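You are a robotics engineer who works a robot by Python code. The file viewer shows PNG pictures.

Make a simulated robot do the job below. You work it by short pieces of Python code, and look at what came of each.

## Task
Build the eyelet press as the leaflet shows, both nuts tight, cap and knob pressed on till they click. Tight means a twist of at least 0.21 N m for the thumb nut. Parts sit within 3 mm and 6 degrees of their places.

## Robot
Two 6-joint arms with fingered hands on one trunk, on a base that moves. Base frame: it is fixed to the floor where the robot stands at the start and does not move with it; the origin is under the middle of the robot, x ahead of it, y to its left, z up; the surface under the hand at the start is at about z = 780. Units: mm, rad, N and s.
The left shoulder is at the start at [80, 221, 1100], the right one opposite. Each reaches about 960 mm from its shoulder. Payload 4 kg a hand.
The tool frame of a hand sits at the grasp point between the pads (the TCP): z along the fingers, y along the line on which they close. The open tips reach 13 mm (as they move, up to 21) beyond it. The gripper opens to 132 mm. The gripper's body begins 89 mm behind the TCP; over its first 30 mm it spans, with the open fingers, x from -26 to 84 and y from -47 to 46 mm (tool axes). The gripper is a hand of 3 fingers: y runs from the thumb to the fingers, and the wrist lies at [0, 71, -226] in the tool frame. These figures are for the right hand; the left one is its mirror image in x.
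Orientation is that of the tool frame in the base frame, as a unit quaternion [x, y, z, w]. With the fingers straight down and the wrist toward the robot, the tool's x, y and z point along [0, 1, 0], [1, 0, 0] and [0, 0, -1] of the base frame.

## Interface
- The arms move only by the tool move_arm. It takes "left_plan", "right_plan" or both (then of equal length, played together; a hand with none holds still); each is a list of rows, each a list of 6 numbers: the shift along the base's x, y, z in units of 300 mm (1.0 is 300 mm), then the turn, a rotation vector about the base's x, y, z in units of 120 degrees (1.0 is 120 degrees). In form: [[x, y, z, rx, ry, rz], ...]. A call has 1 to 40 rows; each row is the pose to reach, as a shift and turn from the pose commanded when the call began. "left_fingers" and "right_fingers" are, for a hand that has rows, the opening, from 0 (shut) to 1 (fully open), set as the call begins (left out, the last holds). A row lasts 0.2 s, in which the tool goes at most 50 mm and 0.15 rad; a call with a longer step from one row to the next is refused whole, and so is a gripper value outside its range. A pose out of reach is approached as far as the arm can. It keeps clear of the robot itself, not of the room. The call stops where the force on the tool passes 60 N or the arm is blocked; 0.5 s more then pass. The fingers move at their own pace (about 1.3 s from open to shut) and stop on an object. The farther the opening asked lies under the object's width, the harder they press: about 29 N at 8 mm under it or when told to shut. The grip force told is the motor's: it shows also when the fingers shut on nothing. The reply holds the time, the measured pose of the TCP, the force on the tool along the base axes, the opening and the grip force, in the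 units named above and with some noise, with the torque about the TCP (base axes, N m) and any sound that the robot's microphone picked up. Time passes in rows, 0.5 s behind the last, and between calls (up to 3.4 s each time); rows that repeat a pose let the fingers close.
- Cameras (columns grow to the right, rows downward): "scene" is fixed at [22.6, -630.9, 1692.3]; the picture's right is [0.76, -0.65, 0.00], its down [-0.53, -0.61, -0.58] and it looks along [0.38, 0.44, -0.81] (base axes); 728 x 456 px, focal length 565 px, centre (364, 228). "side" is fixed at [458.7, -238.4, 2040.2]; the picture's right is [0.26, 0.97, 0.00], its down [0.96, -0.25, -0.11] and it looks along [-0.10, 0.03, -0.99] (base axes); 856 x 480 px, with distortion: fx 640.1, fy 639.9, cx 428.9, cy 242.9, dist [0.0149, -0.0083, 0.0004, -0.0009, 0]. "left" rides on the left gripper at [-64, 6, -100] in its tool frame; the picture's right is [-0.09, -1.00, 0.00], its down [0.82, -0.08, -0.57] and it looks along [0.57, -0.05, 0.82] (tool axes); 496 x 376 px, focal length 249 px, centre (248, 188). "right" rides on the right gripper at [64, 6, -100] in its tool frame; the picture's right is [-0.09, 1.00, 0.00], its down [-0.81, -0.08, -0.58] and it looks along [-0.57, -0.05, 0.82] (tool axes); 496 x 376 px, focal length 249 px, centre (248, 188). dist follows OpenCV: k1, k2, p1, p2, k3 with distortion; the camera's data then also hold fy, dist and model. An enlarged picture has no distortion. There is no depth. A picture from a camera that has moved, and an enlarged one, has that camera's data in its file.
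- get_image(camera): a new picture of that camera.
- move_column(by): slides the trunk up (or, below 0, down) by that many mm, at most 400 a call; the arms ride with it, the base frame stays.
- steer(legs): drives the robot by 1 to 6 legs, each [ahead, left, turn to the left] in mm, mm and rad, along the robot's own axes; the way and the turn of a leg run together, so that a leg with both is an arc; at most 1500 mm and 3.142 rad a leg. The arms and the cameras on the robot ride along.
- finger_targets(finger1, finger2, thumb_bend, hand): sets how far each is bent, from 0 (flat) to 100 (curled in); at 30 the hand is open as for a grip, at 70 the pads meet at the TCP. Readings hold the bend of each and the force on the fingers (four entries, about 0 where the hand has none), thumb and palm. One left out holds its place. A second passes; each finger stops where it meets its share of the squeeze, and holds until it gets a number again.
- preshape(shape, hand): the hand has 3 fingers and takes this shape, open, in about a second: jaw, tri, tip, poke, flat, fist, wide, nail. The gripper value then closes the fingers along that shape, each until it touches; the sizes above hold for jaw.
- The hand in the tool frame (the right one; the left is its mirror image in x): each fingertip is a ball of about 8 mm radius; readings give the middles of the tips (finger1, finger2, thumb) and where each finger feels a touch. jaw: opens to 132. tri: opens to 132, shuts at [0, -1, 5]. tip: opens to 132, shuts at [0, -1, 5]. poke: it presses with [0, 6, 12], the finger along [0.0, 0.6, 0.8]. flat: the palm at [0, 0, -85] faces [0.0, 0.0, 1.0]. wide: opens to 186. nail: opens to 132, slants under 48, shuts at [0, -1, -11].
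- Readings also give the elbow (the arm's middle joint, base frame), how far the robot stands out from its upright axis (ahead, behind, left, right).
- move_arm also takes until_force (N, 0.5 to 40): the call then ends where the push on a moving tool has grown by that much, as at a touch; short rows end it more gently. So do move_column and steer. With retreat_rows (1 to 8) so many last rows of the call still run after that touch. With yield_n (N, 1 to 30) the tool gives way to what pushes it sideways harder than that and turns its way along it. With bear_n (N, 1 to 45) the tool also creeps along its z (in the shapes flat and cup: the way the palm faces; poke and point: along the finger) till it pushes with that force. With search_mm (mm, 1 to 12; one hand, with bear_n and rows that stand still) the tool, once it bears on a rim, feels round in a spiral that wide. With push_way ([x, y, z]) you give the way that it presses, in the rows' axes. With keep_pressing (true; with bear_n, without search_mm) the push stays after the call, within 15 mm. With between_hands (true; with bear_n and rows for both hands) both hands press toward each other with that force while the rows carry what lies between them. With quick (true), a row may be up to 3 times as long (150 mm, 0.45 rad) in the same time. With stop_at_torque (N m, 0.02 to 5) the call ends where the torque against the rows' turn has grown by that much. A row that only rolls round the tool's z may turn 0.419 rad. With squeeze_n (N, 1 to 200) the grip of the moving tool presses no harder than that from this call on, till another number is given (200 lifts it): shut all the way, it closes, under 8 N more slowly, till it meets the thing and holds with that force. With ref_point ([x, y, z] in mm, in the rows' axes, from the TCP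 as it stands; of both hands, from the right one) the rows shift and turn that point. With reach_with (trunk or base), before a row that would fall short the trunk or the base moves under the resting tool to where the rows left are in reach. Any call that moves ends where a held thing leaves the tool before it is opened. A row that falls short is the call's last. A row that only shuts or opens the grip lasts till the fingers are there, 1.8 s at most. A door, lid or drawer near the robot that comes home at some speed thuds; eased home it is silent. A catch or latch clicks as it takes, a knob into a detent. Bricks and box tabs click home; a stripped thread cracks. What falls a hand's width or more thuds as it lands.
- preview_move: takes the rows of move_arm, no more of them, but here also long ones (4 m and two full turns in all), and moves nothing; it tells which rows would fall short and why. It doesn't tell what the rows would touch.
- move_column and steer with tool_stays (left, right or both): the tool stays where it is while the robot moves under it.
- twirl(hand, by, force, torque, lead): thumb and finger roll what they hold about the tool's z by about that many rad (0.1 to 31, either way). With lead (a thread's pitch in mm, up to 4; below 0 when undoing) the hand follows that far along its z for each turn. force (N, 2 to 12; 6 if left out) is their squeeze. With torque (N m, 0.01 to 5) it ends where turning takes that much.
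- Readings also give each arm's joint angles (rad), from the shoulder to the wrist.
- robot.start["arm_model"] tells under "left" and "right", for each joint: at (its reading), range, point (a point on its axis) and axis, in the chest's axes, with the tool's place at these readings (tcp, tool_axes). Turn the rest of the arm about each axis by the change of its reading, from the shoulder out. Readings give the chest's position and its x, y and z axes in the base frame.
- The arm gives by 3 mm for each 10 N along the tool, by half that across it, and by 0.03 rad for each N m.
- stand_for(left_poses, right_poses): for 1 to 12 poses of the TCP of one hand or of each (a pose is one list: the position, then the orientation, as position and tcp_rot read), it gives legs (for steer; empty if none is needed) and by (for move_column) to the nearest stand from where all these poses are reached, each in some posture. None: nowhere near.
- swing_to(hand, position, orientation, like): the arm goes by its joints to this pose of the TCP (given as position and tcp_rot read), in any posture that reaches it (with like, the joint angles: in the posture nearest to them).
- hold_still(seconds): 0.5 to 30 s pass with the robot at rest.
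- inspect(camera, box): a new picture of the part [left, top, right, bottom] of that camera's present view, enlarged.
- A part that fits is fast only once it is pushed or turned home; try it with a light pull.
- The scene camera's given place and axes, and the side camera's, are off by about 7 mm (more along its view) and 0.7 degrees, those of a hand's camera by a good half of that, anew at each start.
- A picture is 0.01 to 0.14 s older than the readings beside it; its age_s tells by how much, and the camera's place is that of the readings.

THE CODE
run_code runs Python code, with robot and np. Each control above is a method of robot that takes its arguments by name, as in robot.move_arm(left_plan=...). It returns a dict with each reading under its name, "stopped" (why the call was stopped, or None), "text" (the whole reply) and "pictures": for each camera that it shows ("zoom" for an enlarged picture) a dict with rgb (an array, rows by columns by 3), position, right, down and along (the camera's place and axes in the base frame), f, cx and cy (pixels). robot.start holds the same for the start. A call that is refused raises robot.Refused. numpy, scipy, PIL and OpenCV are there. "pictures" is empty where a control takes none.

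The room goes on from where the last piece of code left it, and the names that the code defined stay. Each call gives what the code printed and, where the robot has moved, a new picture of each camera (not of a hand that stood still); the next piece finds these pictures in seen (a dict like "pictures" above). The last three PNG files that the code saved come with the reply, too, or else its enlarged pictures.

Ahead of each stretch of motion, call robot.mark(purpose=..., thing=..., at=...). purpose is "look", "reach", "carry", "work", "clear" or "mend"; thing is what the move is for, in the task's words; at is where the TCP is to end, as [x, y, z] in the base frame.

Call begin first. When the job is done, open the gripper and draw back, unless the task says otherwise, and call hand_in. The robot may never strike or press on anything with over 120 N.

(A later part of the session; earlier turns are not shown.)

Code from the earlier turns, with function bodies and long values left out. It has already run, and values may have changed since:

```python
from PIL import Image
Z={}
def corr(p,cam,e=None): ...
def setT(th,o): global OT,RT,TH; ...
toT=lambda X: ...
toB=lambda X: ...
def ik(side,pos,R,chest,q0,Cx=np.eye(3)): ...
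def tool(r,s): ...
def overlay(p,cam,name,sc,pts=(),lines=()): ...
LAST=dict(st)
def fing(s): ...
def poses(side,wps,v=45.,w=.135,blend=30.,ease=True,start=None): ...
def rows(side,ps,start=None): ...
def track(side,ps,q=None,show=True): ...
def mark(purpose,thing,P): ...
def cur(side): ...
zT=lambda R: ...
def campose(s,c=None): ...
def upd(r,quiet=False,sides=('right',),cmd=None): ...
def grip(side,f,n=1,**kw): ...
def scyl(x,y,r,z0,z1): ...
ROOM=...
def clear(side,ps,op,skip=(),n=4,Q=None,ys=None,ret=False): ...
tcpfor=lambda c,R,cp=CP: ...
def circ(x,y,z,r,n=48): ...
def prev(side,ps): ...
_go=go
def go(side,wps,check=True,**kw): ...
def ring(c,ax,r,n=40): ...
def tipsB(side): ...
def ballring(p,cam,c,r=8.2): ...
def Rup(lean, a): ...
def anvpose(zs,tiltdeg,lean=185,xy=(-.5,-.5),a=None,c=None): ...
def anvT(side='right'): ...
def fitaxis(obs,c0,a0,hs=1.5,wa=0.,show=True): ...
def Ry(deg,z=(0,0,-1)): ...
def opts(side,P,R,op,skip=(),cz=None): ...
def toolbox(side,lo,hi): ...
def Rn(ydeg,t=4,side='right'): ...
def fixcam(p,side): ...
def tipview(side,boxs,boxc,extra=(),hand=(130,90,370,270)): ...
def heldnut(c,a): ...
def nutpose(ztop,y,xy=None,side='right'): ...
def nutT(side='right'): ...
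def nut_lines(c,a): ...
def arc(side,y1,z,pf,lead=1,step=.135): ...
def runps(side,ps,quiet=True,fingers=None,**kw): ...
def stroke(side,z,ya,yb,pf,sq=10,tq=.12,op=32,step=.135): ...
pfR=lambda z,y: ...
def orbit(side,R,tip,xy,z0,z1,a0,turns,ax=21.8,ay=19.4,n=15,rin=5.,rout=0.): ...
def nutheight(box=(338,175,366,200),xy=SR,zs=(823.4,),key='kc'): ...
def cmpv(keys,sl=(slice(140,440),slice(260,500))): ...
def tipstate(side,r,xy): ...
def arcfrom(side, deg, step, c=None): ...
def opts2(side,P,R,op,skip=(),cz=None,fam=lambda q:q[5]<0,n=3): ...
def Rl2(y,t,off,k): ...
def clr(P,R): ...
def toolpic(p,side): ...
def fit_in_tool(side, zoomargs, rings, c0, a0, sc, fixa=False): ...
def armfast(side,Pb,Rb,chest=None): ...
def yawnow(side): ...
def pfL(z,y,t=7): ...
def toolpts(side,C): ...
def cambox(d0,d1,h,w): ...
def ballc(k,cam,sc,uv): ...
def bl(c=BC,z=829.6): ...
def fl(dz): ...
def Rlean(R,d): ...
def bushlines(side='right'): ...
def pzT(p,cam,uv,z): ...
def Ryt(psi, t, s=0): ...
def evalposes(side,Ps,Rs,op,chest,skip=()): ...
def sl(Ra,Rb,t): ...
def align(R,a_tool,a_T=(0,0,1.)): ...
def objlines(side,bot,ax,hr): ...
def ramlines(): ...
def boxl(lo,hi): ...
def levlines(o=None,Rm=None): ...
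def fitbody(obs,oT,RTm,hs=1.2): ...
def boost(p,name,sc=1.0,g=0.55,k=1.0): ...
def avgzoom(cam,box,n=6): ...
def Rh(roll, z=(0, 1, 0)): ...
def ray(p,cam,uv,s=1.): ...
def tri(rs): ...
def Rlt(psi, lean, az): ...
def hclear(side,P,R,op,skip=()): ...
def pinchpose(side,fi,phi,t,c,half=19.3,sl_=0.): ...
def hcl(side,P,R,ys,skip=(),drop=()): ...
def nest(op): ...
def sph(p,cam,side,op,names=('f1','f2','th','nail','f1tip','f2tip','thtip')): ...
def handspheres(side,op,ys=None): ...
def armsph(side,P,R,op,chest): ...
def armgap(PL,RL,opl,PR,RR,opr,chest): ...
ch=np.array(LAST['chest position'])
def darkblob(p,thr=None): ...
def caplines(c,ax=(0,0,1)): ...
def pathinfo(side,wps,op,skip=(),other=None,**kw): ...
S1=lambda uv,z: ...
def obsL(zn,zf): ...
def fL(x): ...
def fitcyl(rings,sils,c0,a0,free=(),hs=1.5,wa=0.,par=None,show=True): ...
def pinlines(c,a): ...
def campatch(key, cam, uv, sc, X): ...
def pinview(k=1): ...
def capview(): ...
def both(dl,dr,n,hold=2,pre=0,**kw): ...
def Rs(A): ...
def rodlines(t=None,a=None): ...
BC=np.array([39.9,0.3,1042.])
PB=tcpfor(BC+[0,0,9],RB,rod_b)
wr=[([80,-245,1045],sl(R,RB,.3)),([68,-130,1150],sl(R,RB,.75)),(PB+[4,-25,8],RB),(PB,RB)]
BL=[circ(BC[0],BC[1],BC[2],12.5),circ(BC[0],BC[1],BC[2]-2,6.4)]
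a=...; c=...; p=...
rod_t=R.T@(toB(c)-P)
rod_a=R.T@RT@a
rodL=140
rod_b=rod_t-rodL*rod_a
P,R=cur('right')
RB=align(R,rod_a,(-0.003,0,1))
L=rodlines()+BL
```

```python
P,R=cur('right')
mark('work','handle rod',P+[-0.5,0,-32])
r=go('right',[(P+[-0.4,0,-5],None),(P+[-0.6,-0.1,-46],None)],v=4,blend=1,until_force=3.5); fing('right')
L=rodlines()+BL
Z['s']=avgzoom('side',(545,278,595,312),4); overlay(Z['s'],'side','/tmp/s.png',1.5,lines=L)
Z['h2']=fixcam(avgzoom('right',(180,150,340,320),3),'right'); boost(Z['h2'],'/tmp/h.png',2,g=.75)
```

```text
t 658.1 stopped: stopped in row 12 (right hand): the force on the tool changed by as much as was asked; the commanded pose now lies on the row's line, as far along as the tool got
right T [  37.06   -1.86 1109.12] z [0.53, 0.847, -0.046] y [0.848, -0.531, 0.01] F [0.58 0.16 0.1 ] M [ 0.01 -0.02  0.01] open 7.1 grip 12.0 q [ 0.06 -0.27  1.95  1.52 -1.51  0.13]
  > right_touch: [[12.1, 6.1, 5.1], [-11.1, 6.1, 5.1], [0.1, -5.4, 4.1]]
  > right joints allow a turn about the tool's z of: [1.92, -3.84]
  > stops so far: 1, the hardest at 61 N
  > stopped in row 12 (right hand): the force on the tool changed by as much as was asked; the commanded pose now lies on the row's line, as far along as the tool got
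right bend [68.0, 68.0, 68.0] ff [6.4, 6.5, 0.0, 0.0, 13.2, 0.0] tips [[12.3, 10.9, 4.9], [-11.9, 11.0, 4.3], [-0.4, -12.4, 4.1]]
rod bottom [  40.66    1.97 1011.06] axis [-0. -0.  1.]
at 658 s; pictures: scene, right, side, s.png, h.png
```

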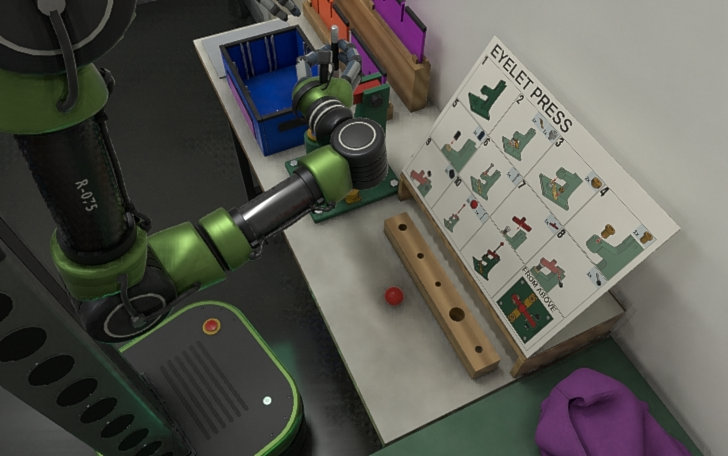

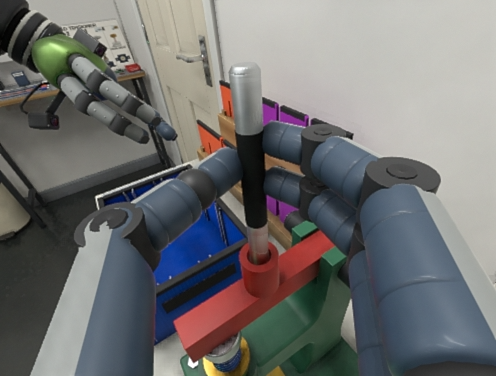

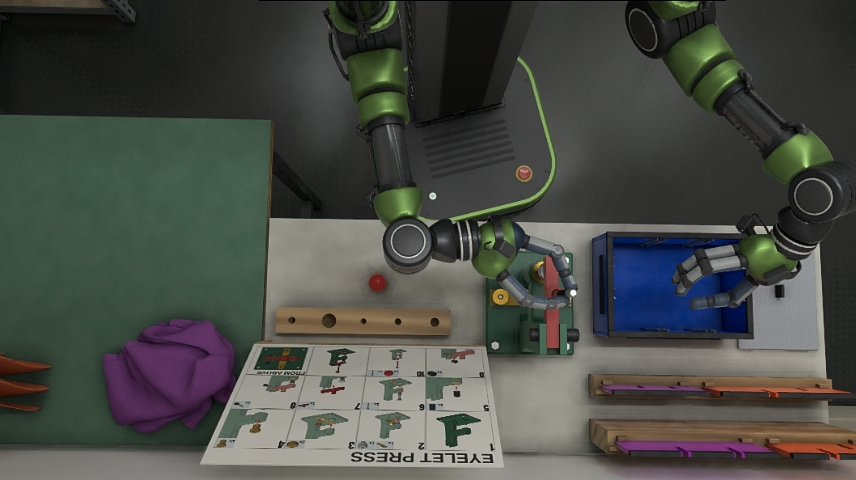

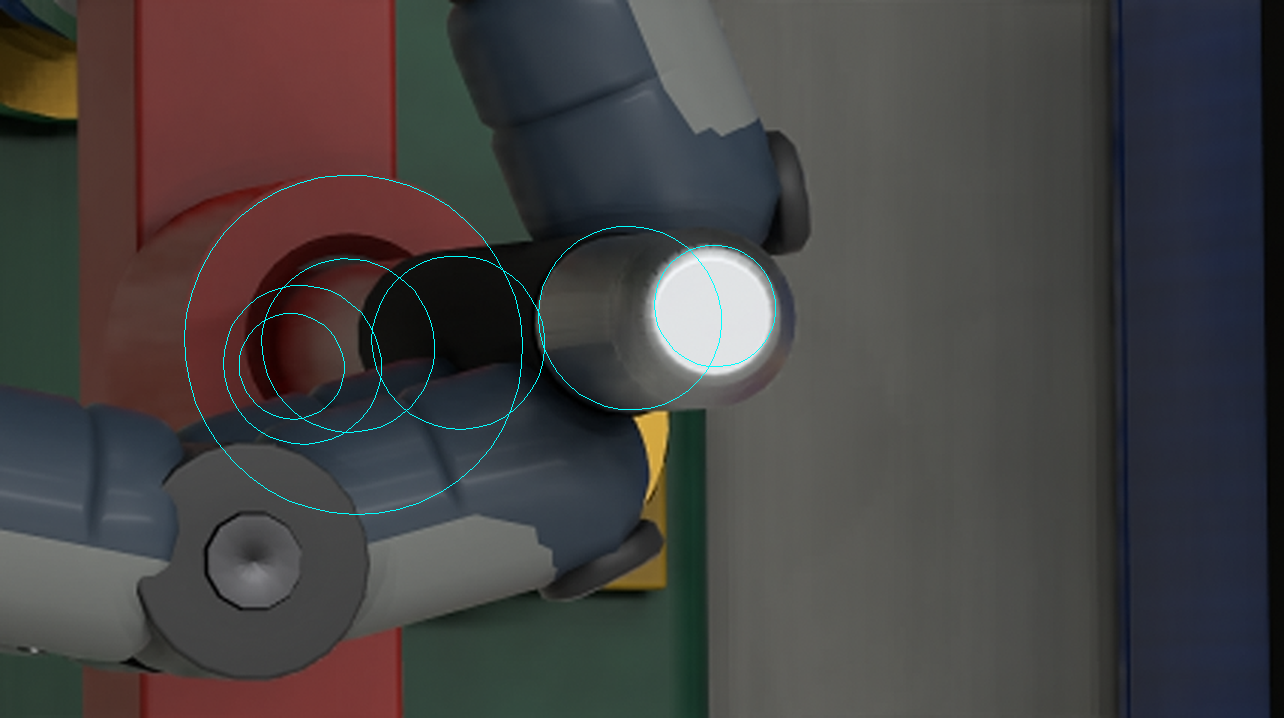

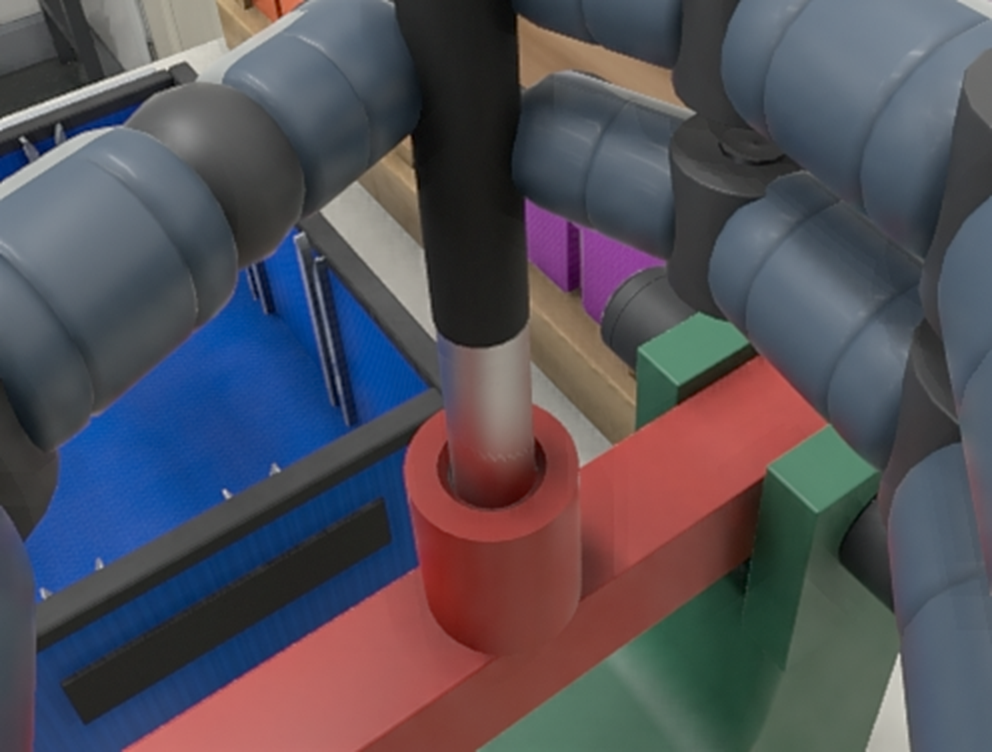

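```python
ROOM['rodon']=scyl(39.9,0.4,6.3,1010,1152)
KC=np.array([17.1,-297.2,794.2]); CK=np.array([0,0.5,5.5])
def Rtl(psi,t,s): return Ryt(psi,t,s)
c=np.r_[ch[:2],1585]
for t,s in((0,0),(10,0),(-10,0),(0,6),(0,-6),(7,5),(7,-5),(-7,5),(-7,-5)):
    R=Ryt(130,t,s); P=tcpfor(KC,R,CK); tb=hclear('right',P,R,36,('knob',))[0]
    o=[]
    for psi in range(120,201,10):
        R=Ryt(psi,t,s); P=tcpfor([39.9,0.4,1172],R,CK); e=evalposes('right',P[None],R[None],30,c,('rodon',)); o.append('%d:%.2f/%.2f'%(psi,e[2][0],e[0][0]))
    print(t,s,tb,' '.join(o))
```

```text
0 0 (3.2, 'table', 'nail') 120:2.21/0.34 130:2.12/0.31 140:2.02/0.28 150:1.93/0.25 160:1.85/0.23 170:1.77/0.20 180:1.70/0.18 190:1.63/0.16 200:1.59/0.14
10 0 (0.5, 'table', 'nail') 120:2.29/0.43 130:2.20/0.40 140:2.10/0.37 150:2.01/0.34 160:1.93/0.31 170:1.84/0.28 180:1.77/0.24 190:1.69/0.21 200:1.63/0.18
-10 0 (0.5, 'table', 'nail') 120:2.12/0.24 130:2.02/0.21 140:1.92/0.18 150:1.83/0.16 160:1.74/0.13 170:1.66/0.12 180:1.60/0.11 190:1.55/0.10 200:1.53/0.10
0 6 (0.1, 'table', 'nail') 120:2.21/0.35 130:2.10/0.31 140:2.00/0.27 150:1.90/0.23 160:1.80/0.20 170:1.70/0.16 180:1.62/0.13 190:1.54/0.10 200:1.48/0.08
0 -6 (0.0, 'table', 'nail') 120:2.22/0.33 130:2.13/0.31 140:2.05/0.29 150:1.97/0.27 160:1.90/0.26 170:1.83/0.24 180:1.77/0.23 190:1.72/0.21 200:1.68/0.21
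7 5 (-1.3, 'table', 'nail') 120:2.25/0.41 130:2.16/0.37 140:2.06/0.34 150:1.96/0.30 160:1.86/0.26 170:1.77/0.22 180:1.68/0.18 190:1.61/0.15 200:1.54/0.12
7 -5 (0.1, 'table', 'nail') 120:2.28/0.39 130:2.19/0.38 140:2.11/0.35 150:2.03/0.33 160:1.95/0.31 170:1.87/0.29 180:1.81/0.26 190:1.75/0.24 200:1.70/0.22
-7 5 (-1.3, 'table', 'nail') 120:2.15/0.28 130:2.04/0.24 140:1.94/0.21 150:1.84/0.17 160:1.74/0.14 170:1.65/0.11 180:1.57/0.08 190:1.50/0.07 200:1.46/0.06
-7 -5 (0.1, 'table', 'nail') 120:2.15/0.26 130:2.06/0.24 140:1.97/0.22 150:1.89/0.20 160:1.81/0.19 170:1.75/0.18 180:1.69/0.17 190:1.65/0.17 200:1.63/0.17
at 658 s; pictures: none, as the robot has not moved
```

```python
for cz in(1492,1540,1585):
    for psi in(160,170,180):
        R=Ry(psi); P=tcpfor([39.9,0.4,1176],R,CK); q,e=ik('right',toB(P),R,np.r_[ch[:2],cz],[-.5,.2,0,2,-.6,-1.8,-2.3]); print(cz,psi,q.round(2),round(e,4))
P,R=cur('right'); zr=zT(R); RK=Ry(125); PK=tcpfor(KC,RK,CK)
wr=[(P-40*zr,None),([25,-110,1060],Rlt(10,62,232)),([25,-220,950],Rlt(70,28,215)),([17,-290,865],Rlt(118,3,200)),(PK+[0,0,36],RK)]
ps=pathinfo('right',wr,44,blend=20); Q=track('right',ps); print(prev('right',ps))
```

```text
1492 160 [-0.6   0.36  0.    2.12 -0.75 -2.01 -2.44] 0.0531
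1492 170 [-0.57  0.37  0.    2.12 -0.64 -1.99 -2.55] 0.0
1492 180 [-0.55  0.35  0.    2.16 -0.53 -1.94 -2.66] 0.0
1540 160 [-0.58  0.3   0.    2.05 -0.7  -1.95 -2.34] 0.0
1540 170 [-0.57  0.28  0.    2.08 -0.61 -1.88 -2.46] 0.0
1540 180 [-0.55  0.26  0.    2.11 -0.51 -1.82 -2.59] 0.0
1585 160 [-0.58  0.23  0.    1.99 -0.67 -1.86 -2.26] 0.0
1585 170 [-0.57  0.21  0.    2.03 -0.59 -1.78 -2.39] 0.0
1585 180 [-0.55  0.18  0.    2.06 -0.49 -1.71 -2.53] 0.0
0 [  27.  -19. 1110.] q2 -0.30 q6 1.55 spare 261 hand 19 arm 210 
1 [  17.  -43. 1106.] q2 -0.33 q6 1.66 spare 276 hand 38 arm 234 
2 [  18.  -53. 1099.] q2 -0.32 q6 1.72 spare 287 hand 43 arm 241 
3 [  19.  -64. 1092.] q2 -0.31 q6 1.77 spare 298 hand 49 arm 245 
4 [  21.  -75. 1084.] q2 -0.30 q6 1.82 spare 308 hand 56 arm 248 
5 [  22.  -85. 1077.] q2 -0.30 q6 1.85 spare 319 hand 62 arm 250 
6 [  23.  -96. 1070.] q2 -0.30 q6 1.87 spare 329 hand 70 arm 250 
7 [  25. -107. 1062.] q2 -0.30 q6 1.89 spare 338 hand 81 arm 249 
8 [  25. -118. 1052.] q2 -0.29 q6 1.93 spare 340 hand 92 arm 247 
9 [  25. -129. 1041.] q2 -0.27 q6 1.97 spare 338 hand 95 arm 244 
10 [  25. -141. 1029.] q2 -0.26 q6 2.00 spare 336 hand 98 arm 239 
11 [  25. -152. 1018.] q2 -0.25 q6 2.02 spare 333 hand 101 arm 234 
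12 [  25. -164. 1006.] q2 -0.24 q6 2.01 spare 330 hand 108 arm 227 
13 [  25. -175.  995.] q2 -0.25 q6 1.99 spare 327 hand 117 arm 219 
14 [  25. -186.  984.] q2 -0.25 q6 1.96 spare 323 hand 126 arm 210 
15 [  25. -198.  972.] q2 -0.26 q6 1.91 spare 319 hand 122 arm 201 
16 [  25. -209.  961.] q2 -0.28 q6 1.86 spare 313 hand 118 arm 193 
17 [  25. -221.  949.] q2 -0.29 q6 1.80 spare 306 hand 111 arm 187 
18 [  24. -231.  937.] q2 -0.29 q6 1.75 spare 295 hand 101 arm 188 
19 [  23. -240.  925.] q2 -0.28 q6 1.70 spare 285 hand 91 arm 188 
20 [  22. -250.  913.] q2 -0.28 q6 1.64 spare 274 hand 81 arm 189 
21 [  20. -260.  902.] q2 -0.27 q6 1.58 spare 264 hand 70 arm 190 
22 [  19. -270.  890.] q2 -0.27 q6 1.52 spare 253 hand 61 arm 191 
23 [  18. -279.  878.] q2 -0.27 q6 1.45 spare 242 hand 51 arm 192 
24 [  17. -289.  864.] q2 -0.27 q6 1.37 spare 230 hand 41 arm 192 
25 [  17. -295.  846.] q2 -0.26 q6 1.29 spare 215 hand 28 arm 193 
26 [  17. -298.  836.] q2 -0.25 q6 1.25 spare 206 hand 23 arm 192 
27 rows, max err 0.0078 qmin [ 0.   -0.32  1.76 -0.67 -2.01 -1.87] qmax [ 0.25 -0.24  2.24  1.53 -1.25  0.13] qend [ 0.09 -0.25  1.76 -0.66 -1.25 -1.87] max dq 0.13
every row is in reach
at 658 s; pictures: scene, side
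```

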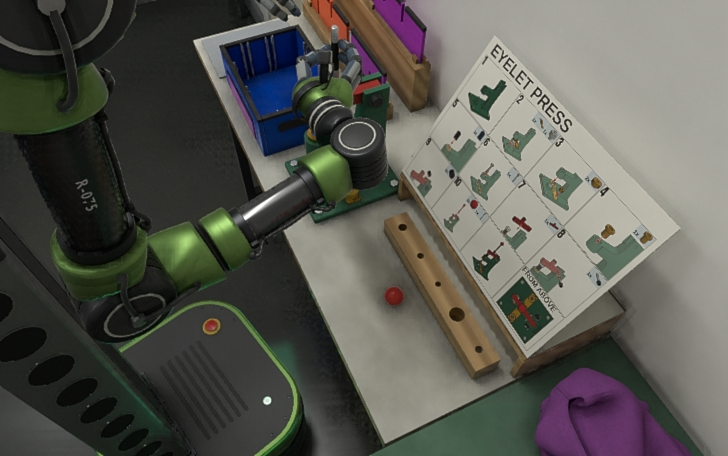

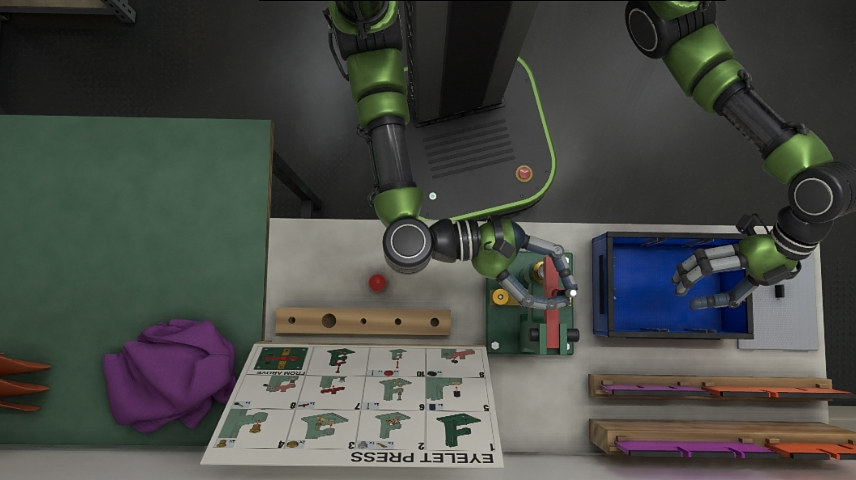

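```python
wr=[(P-42*zr,None),([25,-115,1040],Rlt(12,62,226)),([28,-220,930],Rlt(72,28,205)),([18,-290,862],Rlt(118,3,200)),(PK+[0,0,34],RK)]
ps=poses('right',wr,blend=18); Q=track('right',ps); clear('right',ps,44,Q=Q); t=prev('right',ps); print(t); assert t.startswith('every') and np.abs(Q[:,5]).max()<1.99
ps=[(toB(P),R)]+ps
mark('reach','knob',PK)
r=upd(robot.move_arm(right_plan=rows('right',ps),right_fingers=0.245),False,('right',),{'right':ps[-1]}); fing('right')
def spherering(key,cam,c,rad): 
    q=corr(Z[key],cam); a=toB(c)-np.array(q['position']); d=np.linalg.norm(a); a/=d; return ring(c-(RT.T@a)*rad*rad/d,RT.T@a,rad*np.sqrt(1-(rad/d)**2))
Z['c']=avgzoom('scene',(365,265,425,320),3); overlay(Z['c'],'scene','/tmp/c.png',1.5,lines=[spherering('c','scene',KC,17)]+[ballring(Z['c'],'scene',c_) for c_ in tipsB('right')])
Z['h']=fixcam(avgzoom('right',(160,80,350,230),3),'right'); overlay(Z['h'],'right','/tmp/h.png',2,lines=[spherering('h','right',KC,17)]+[ballring(Z['h'],'right',c_) for c_ in tipsB('right')])
Z['s']=avgzoom('side',(530,270,600,350),3); overlay(Z['s'],'side','/tmp/s.png',1.5,lines=BL+[circ(39.9,.4,1151.5,4)])
```

```text
28 rows, max err 0.0 qmin [-0.07 -0.37  1.76 -0.67 -1.88 -1.87] qmax [ 0.24 -0.25  2.25  1.53 -1.25  0.13] qend [ 0.09 -0.25  1.76 -0.66 -1.25 -1.87] max dq 0.14
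clear: [('rodon', (19.3, 'f1tip', 0)), ('knob', (21.2, 'thtip', 27)), ('rack', (22.7, 'nail', 27)), ('table', (37.4, 'nail', 27))]
every row is in reach
t 665.6 stopped: None
right T [  16.81 -299.75  830.46] z [0.002, -0.001, -1.0] y [-0.573, 0.82, -0.001] F [-0.62 -0.38  0.8 ] M [-0.01 -0.01  0.  ] open 44.8 grip 0.1 q [ 0.1  -0.26  1.76 -0.66 -1.24 -1.87]
  > right joints allow a turn about the tool's z of: [1.222, -0.698]
  > stops so far: 1, the hardest at 61 N
right bend [56.0, 56.0, 56.0] ff [0.0, 0.0, 0.1, 0.1, 0.0, 0.1] tips [[12.4, 30.4, 6.0], [-11.4, 31.1, 5.7], [0.5, -31.8, 3.6]]
at 666 s; pictures: scene, right, side, c.png, h.png, s.png
```

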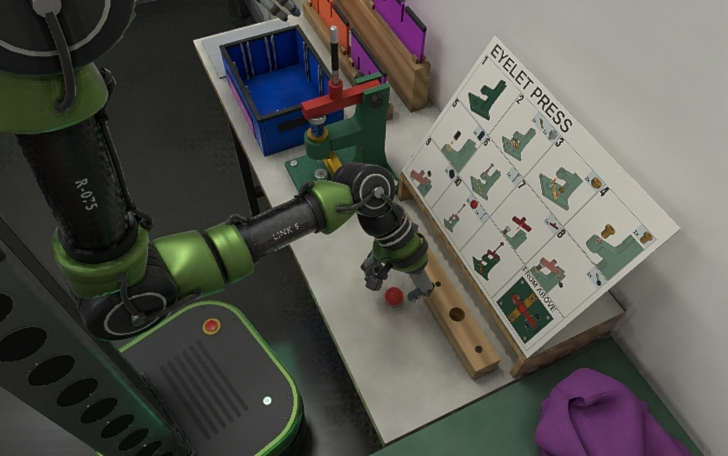

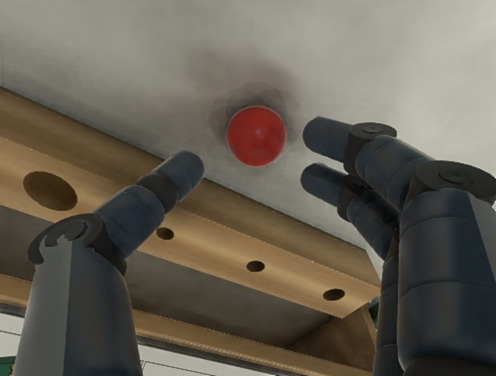

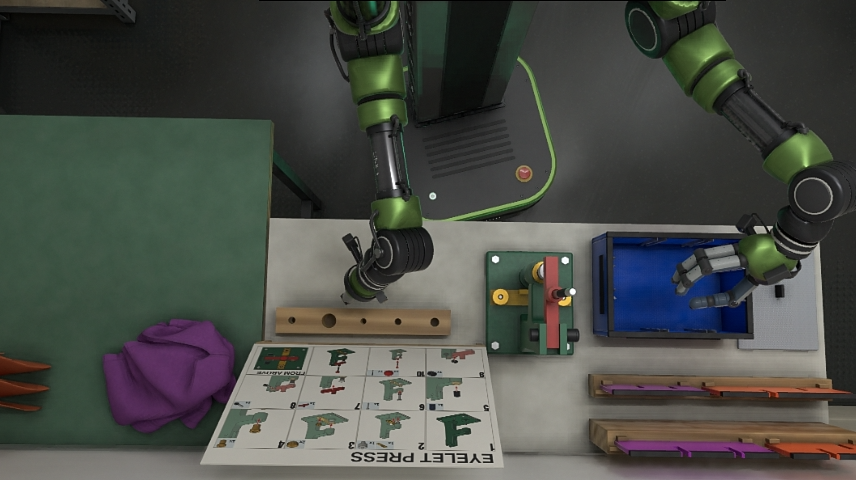

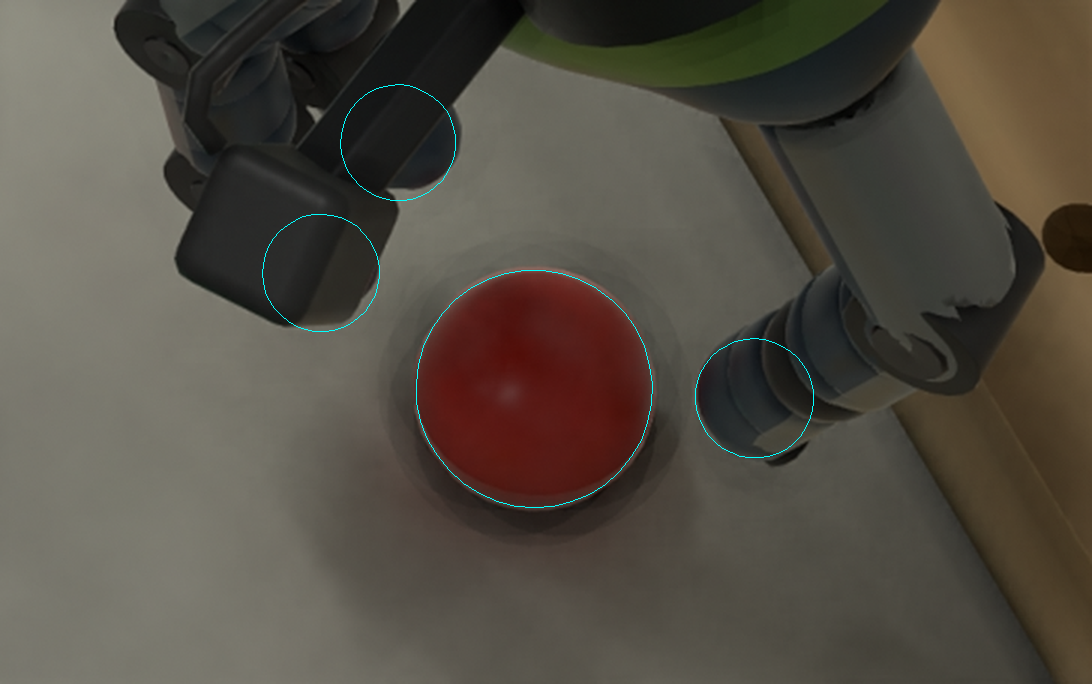

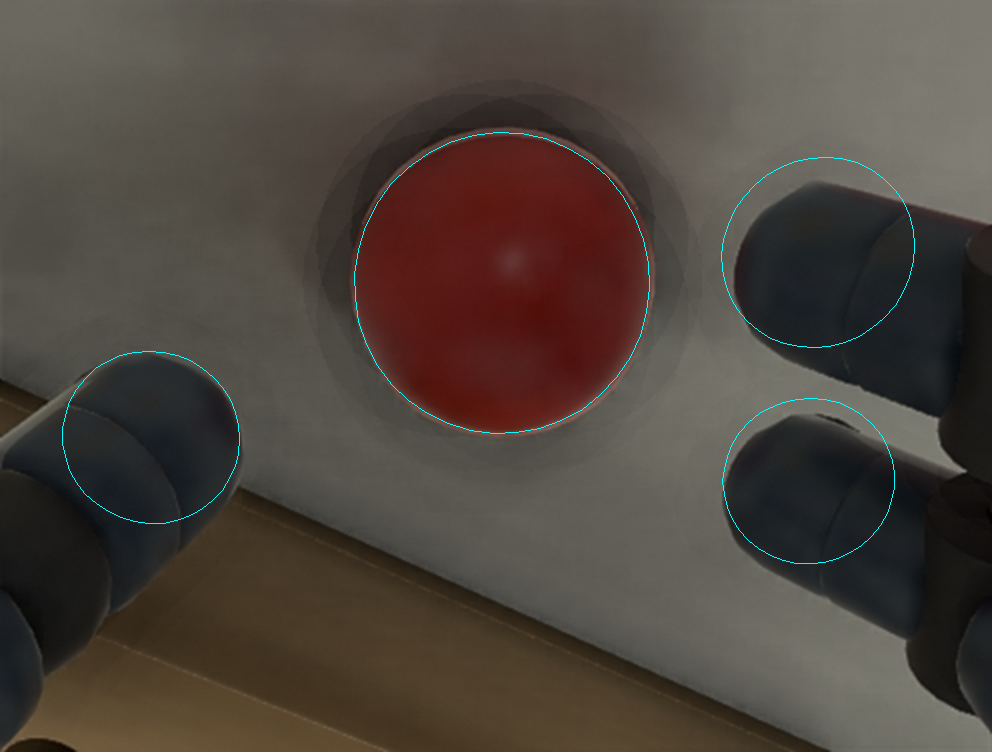

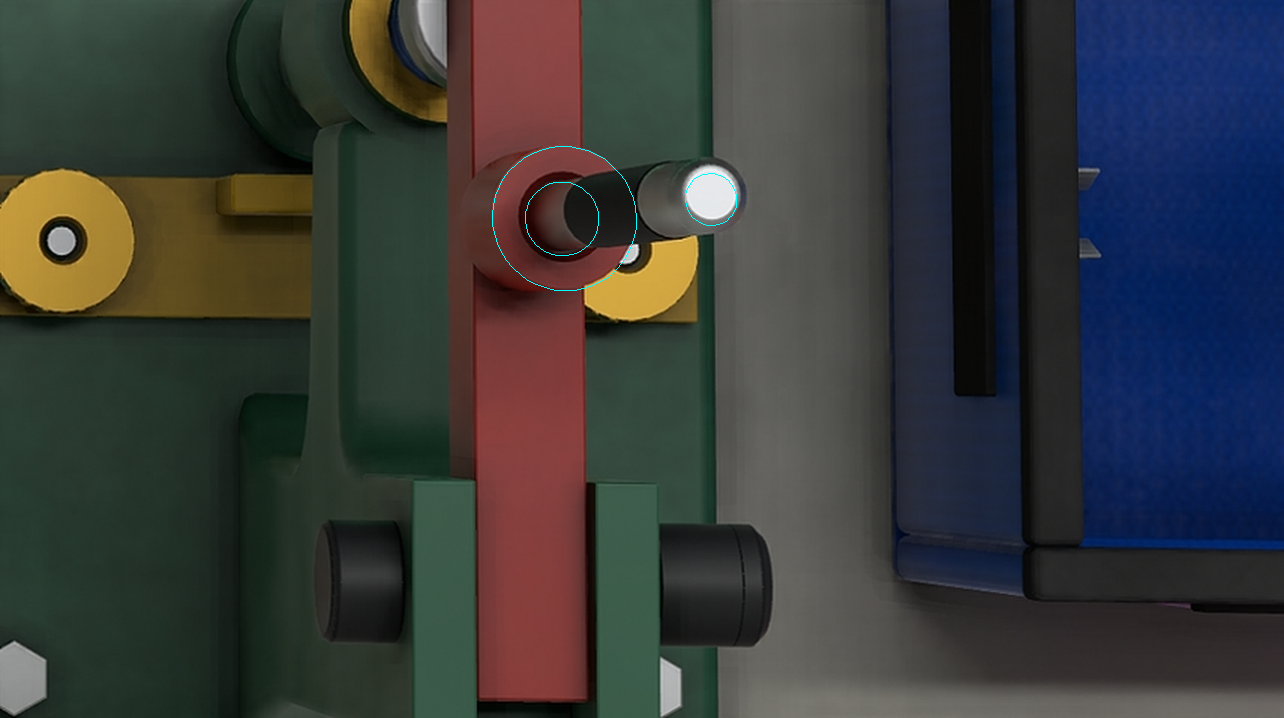

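```python
print([toT(campose('right')[0]).round(1).tolist() for _ in range(4)], cur('right')[0])
P,R=cur('right'); d=np.array([0.3,0.9,-31.5])
r=upd(robot.move_arm(right_plan=[list(map(float,np.r_[RT@(d*k)/300,0,0,0])) for k in(.2,.5,.8,.95,1,1)],until_force=4),False,('right',),None); fing('right')
def knobview(box=(370,270,420,318),kc=None):
    kc=KC if kc is None else kc
    Z['c']=avgzoom('scene',box,4); q=dict(Z['c']); q['rgb']=(q['rgb']/255)**.7*255; overlay(q,'scene','/tmp/c.png',1.8,lines=[spherering('c','scene',kc,17.2)]+[ballring(Z['c'],'scene',c_) for c_ in tipsB('right')])
    Z['h']=fixcam(avgzoom('right',(160,90,350,230),3),'right'); q=dict(Z['h']); q['rgb']=(q['rgb']/255)**.7*255; overlay(q,'right','/tmp/h.png',2,lines=[spherering('h','right',kc,17.2)]+[ballring(Z['h'],'right',c_) for c_ in tipsB('right')])
    P,R=cur('right'); print('knob in tool',R.T@RT@(kc-P))
knobview()
```

```text
[[17.7, -299.7, 829.8], [17.7, -299.7, 829.8], [17.7, -299.7, 829.8], [17.7, -299.7, 829.8]] [  16.81 -299.75  830.46]
t 667.6 stopped: None
right T [  16.37 -297.82  800.6 ] z [0.0, -0.0, -1.0] y [-0.572, 0.82, -0.0] F [ 0.14 -0.89  0.5 ] M [-0.01 -0.01  0.  ] open 44.8 grip 0.1 q [ 0.09 -0.24  1.65 -0.69 -1.17 -1.8 ]
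  > right joints allow a turn about the tool's z of: [1.571, -0.873]
  > stops so far: 1, the hardest at 61 N
right bend [56.0, 56.0, 56.0] ff [0.1, 0.1, 0.0, 0.0, 0.0, 0.0] tips [[12.4, 30.4, 6.0], [-11.4, 31.1, 5.7], [0.5, -31.8, 3.6]]
knob in tool [-0.95  0.1   6.4 ]
at 668 s; pictures: scene, right, side, c.png, h.png
```

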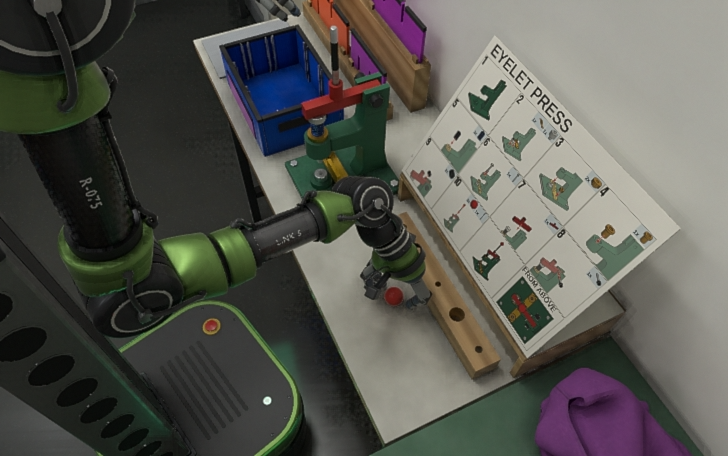

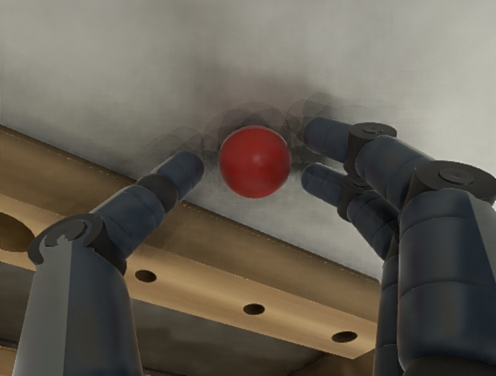

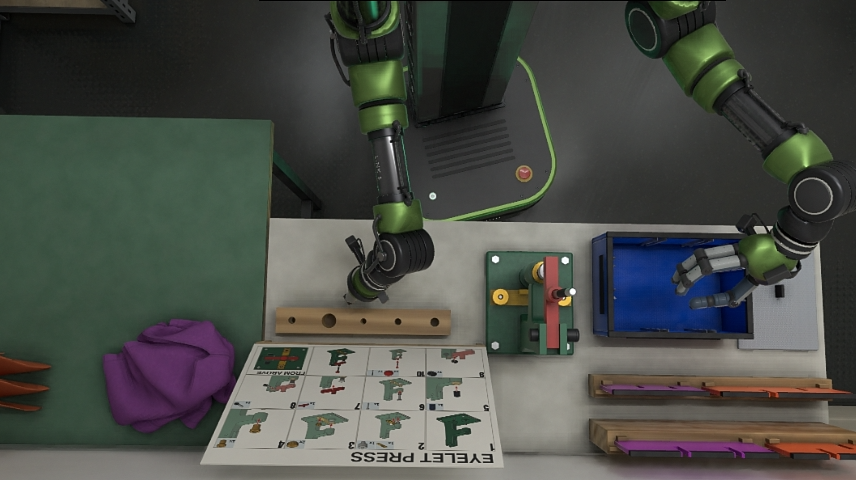

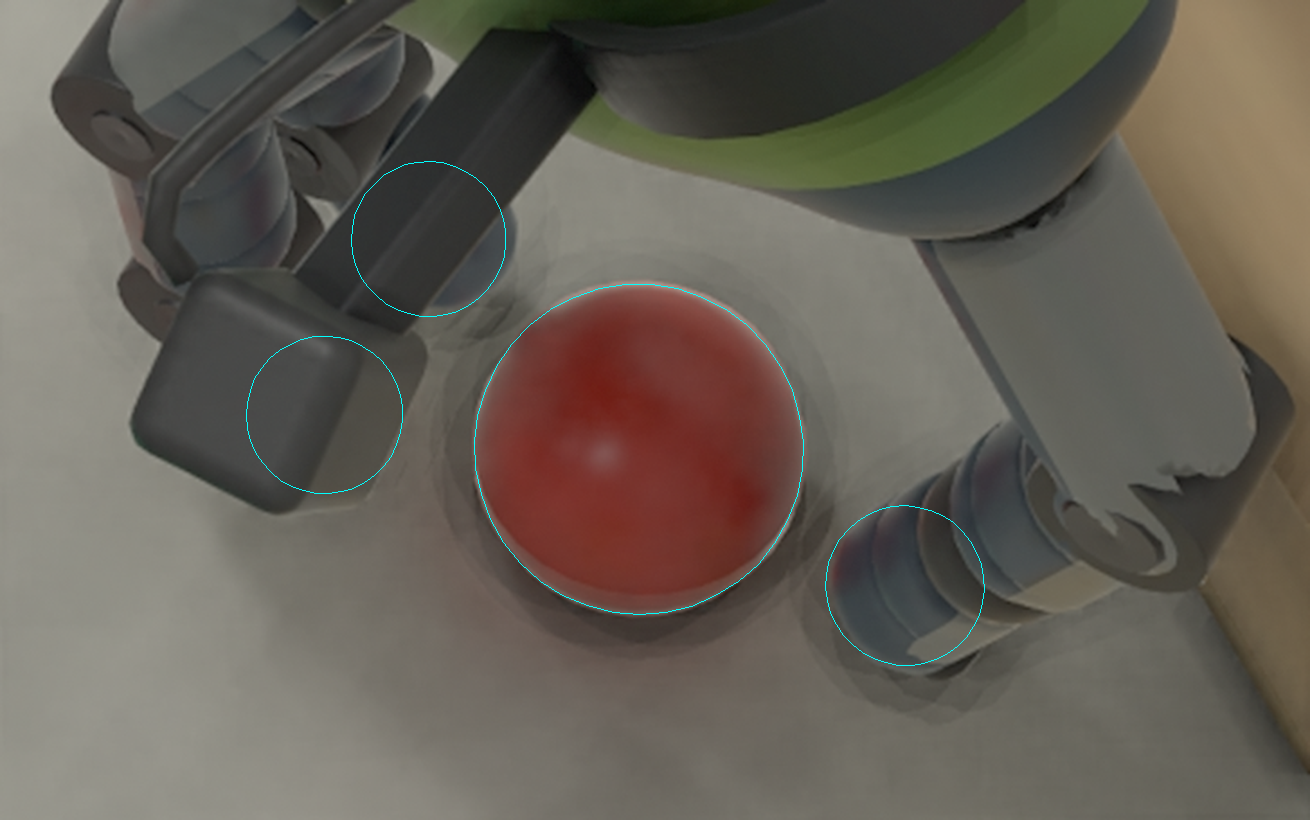

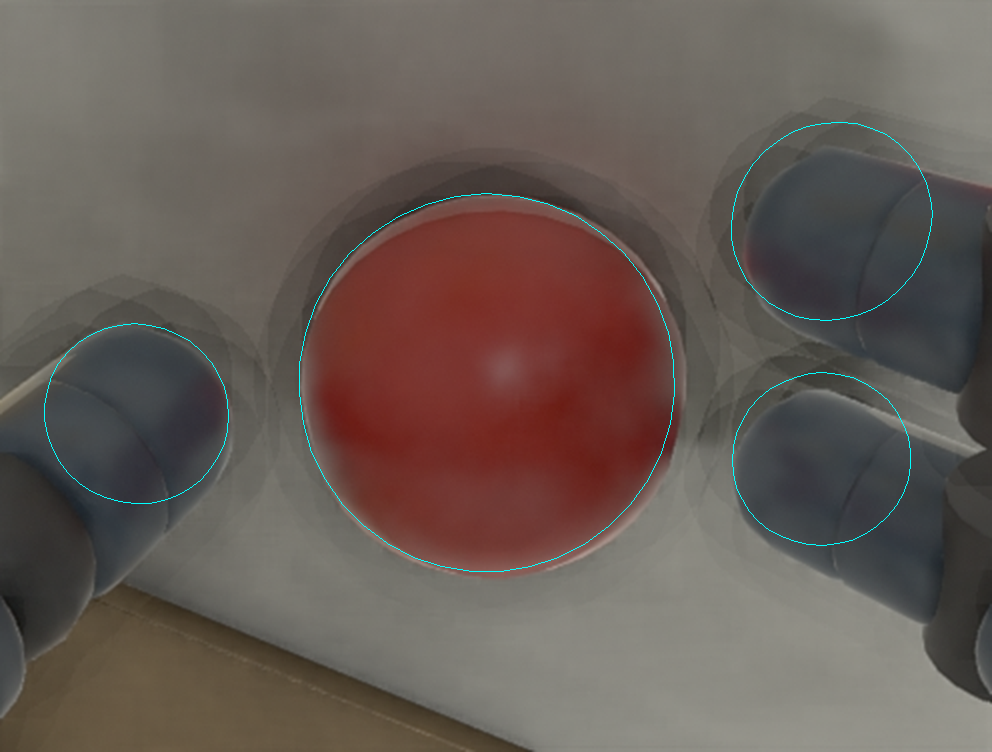

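```python
P,R=cur('right'); yv=RT.T@R[:,1]; xv=RT.T@R[:,0]; d=np.array([0,0,-1.6])-1.0*yv-0.4*xv
r=upd(robot.move_arm(right_plan=[list(map(float,np.r_[RT@d/300,0,0,0]))]*2),True,('right',),None)
r=grip('right',0,n=3,squeeze_n=7)
knobview()
```

```text
t 669.8 stopped: None
right T [  17.9  -298.39  798.14] z [0.002, 0.001, -1.0] y [-0.573, 0.82, -0.0] F [-0.21 -0.37 -0.8 ] M [0.03 0.01 0.01] open 26.3 grip 6.8 q [ 0.09 -0.24  1.64 -0.69 -1.16 -1.8 ]
  > right_mean force: [-0.07, 0.06, 0.14]
  > right_touch: [[8.1, 16.9, 2.5], [-9.1, 17.1, 3.3], [-0.5, -14.9, 2.5]]
  > right joints allow a turn about the tool's z of: [1.571, -0.873]
  > stops so far: 1, the hardest at 61 N
right bend [62.0, 62.0, 62.0] ff [3.4, 3.4, 0.1, 0.0, 6.9, 0.1] tips [[12.2, 20.7, 5.4], [-12.0, 22.7, 5.0], [0.3, -21.3, 4.0]]
knob in tool [0.06 1.39 4.03]
at 670 s; pictures: scene, right, side, c.png, h.png
```

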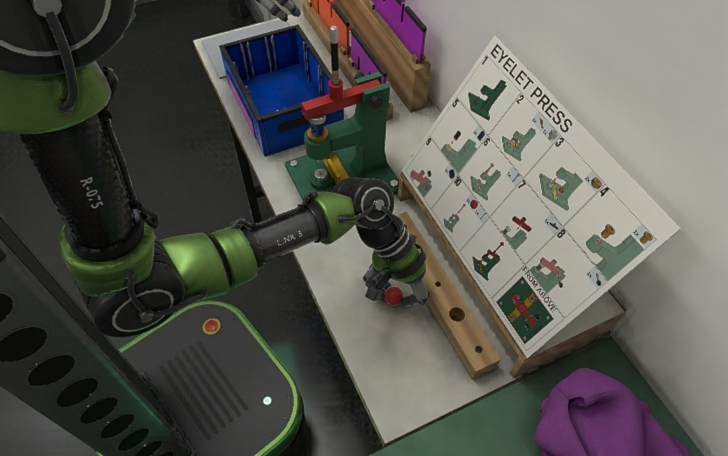

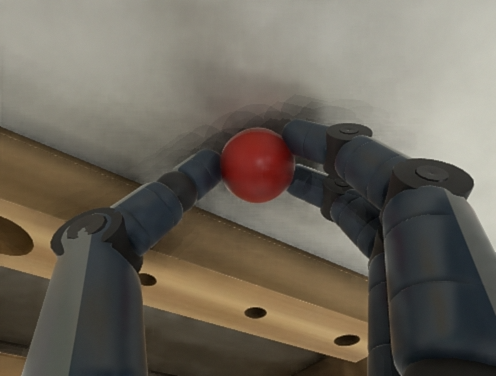

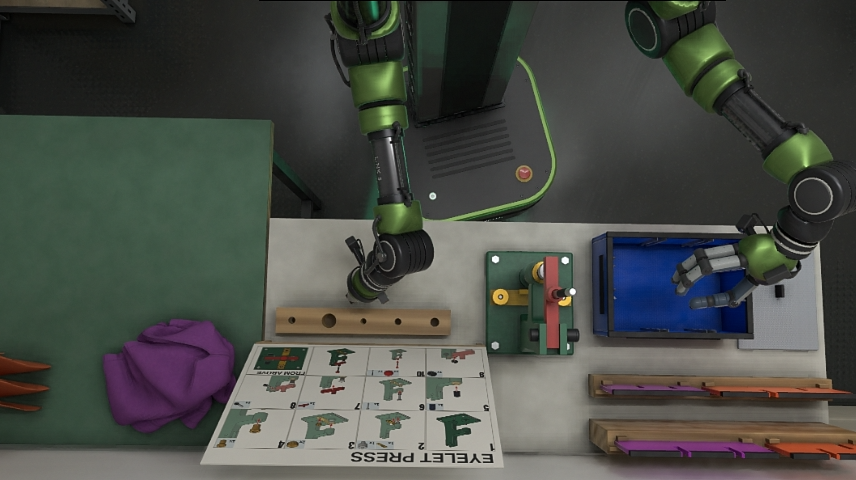

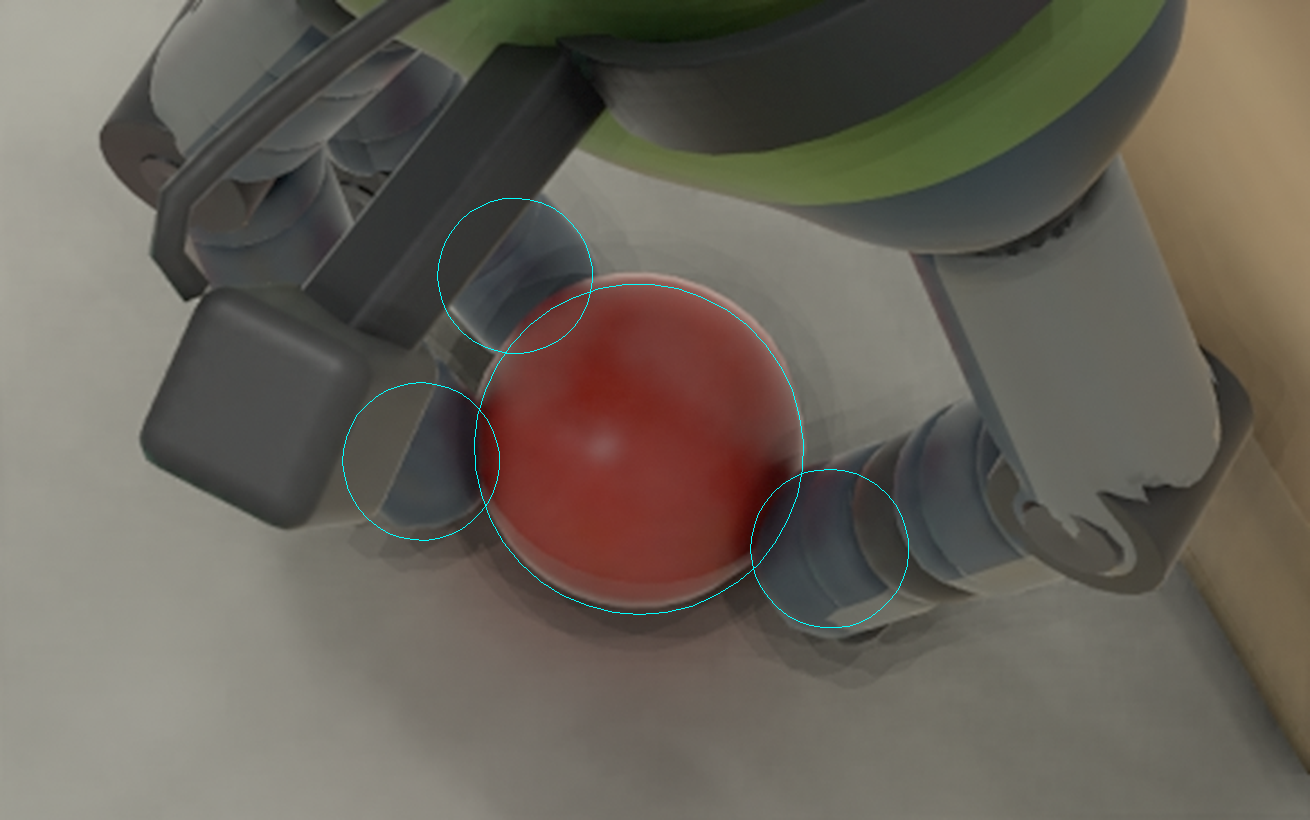

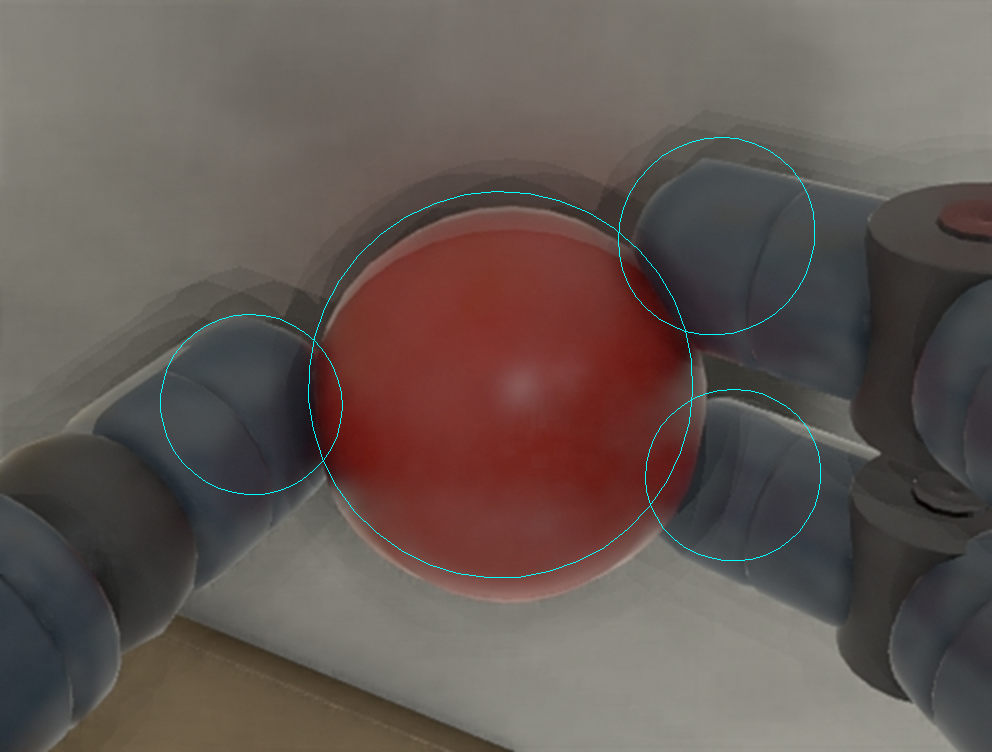

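```python
import inspect as _i
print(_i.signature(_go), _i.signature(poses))
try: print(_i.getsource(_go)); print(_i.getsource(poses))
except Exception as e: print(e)
knobview()
p=avgzoom('scene',(290,0,400,130),3); Image.fromarray(p['rgb'].astype(np.uint8)).save('/tmp/r.png')
fing('right'); print(LAST['right_joint angles'])
```

```text
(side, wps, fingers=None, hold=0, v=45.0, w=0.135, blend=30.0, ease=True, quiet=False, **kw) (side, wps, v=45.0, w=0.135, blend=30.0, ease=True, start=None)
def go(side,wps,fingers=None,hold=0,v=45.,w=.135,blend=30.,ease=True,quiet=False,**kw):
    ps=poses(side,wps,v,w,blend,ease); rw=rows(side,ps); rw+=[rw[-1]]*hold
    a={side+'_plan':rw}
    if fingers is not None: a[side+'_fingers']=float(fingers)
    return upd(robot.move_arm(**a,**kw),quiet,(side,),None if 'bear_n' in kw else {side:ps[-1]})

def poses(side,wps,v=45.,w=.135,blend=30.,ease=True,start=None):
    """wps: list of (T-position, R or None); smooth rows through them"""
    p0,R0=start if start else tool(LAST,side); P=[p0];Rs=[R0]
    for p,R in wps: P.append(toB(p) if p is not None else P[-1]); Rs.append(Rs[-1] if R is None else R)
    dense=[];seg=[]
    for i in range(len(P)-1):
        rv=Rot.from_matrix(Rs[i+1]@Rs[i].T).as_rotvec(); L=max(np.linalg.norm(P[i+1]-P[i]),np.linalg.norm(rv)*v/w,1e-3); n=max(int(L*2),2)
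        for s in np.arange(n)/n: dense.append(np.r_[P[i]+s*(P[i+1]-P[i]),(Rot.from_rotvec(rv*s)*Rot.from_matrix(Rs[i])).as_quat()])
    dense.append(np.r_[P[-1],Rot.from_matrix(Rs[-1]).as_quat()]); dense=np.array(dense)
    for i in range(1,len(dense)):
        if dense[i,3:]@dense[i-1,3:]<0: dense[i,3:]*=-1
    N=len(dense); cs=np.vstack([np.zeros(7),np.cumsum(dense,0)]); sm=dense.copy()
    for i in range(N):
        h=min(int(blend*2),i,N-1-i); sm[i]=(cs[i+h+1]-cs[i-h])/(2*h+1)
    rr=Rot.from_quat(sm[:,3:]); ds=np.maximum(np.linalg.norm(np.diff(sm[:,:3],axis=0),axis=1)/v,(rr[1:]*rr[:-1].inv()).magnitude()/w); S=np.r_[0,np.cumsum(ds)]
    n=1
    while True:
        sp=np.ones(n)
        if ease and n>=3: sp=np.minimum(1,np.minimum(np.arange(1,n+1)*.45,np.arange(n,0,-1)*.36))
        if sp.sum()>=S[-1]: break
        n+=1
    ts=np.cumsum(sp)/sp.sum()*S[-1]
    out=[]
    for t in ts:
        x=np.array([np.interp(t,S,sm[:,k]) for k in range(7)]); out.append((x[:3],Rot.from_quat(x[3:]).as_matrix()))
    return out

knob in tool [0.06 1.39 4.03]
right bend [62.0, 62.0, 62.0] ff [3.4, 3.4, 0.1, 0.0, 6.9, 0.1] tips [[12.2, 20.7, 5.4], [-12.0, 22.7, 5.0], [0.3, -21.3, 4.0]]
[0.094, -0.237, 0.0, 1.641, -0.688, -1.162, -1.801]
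at 670 s; pictures: c.png, h.png, r.png
```

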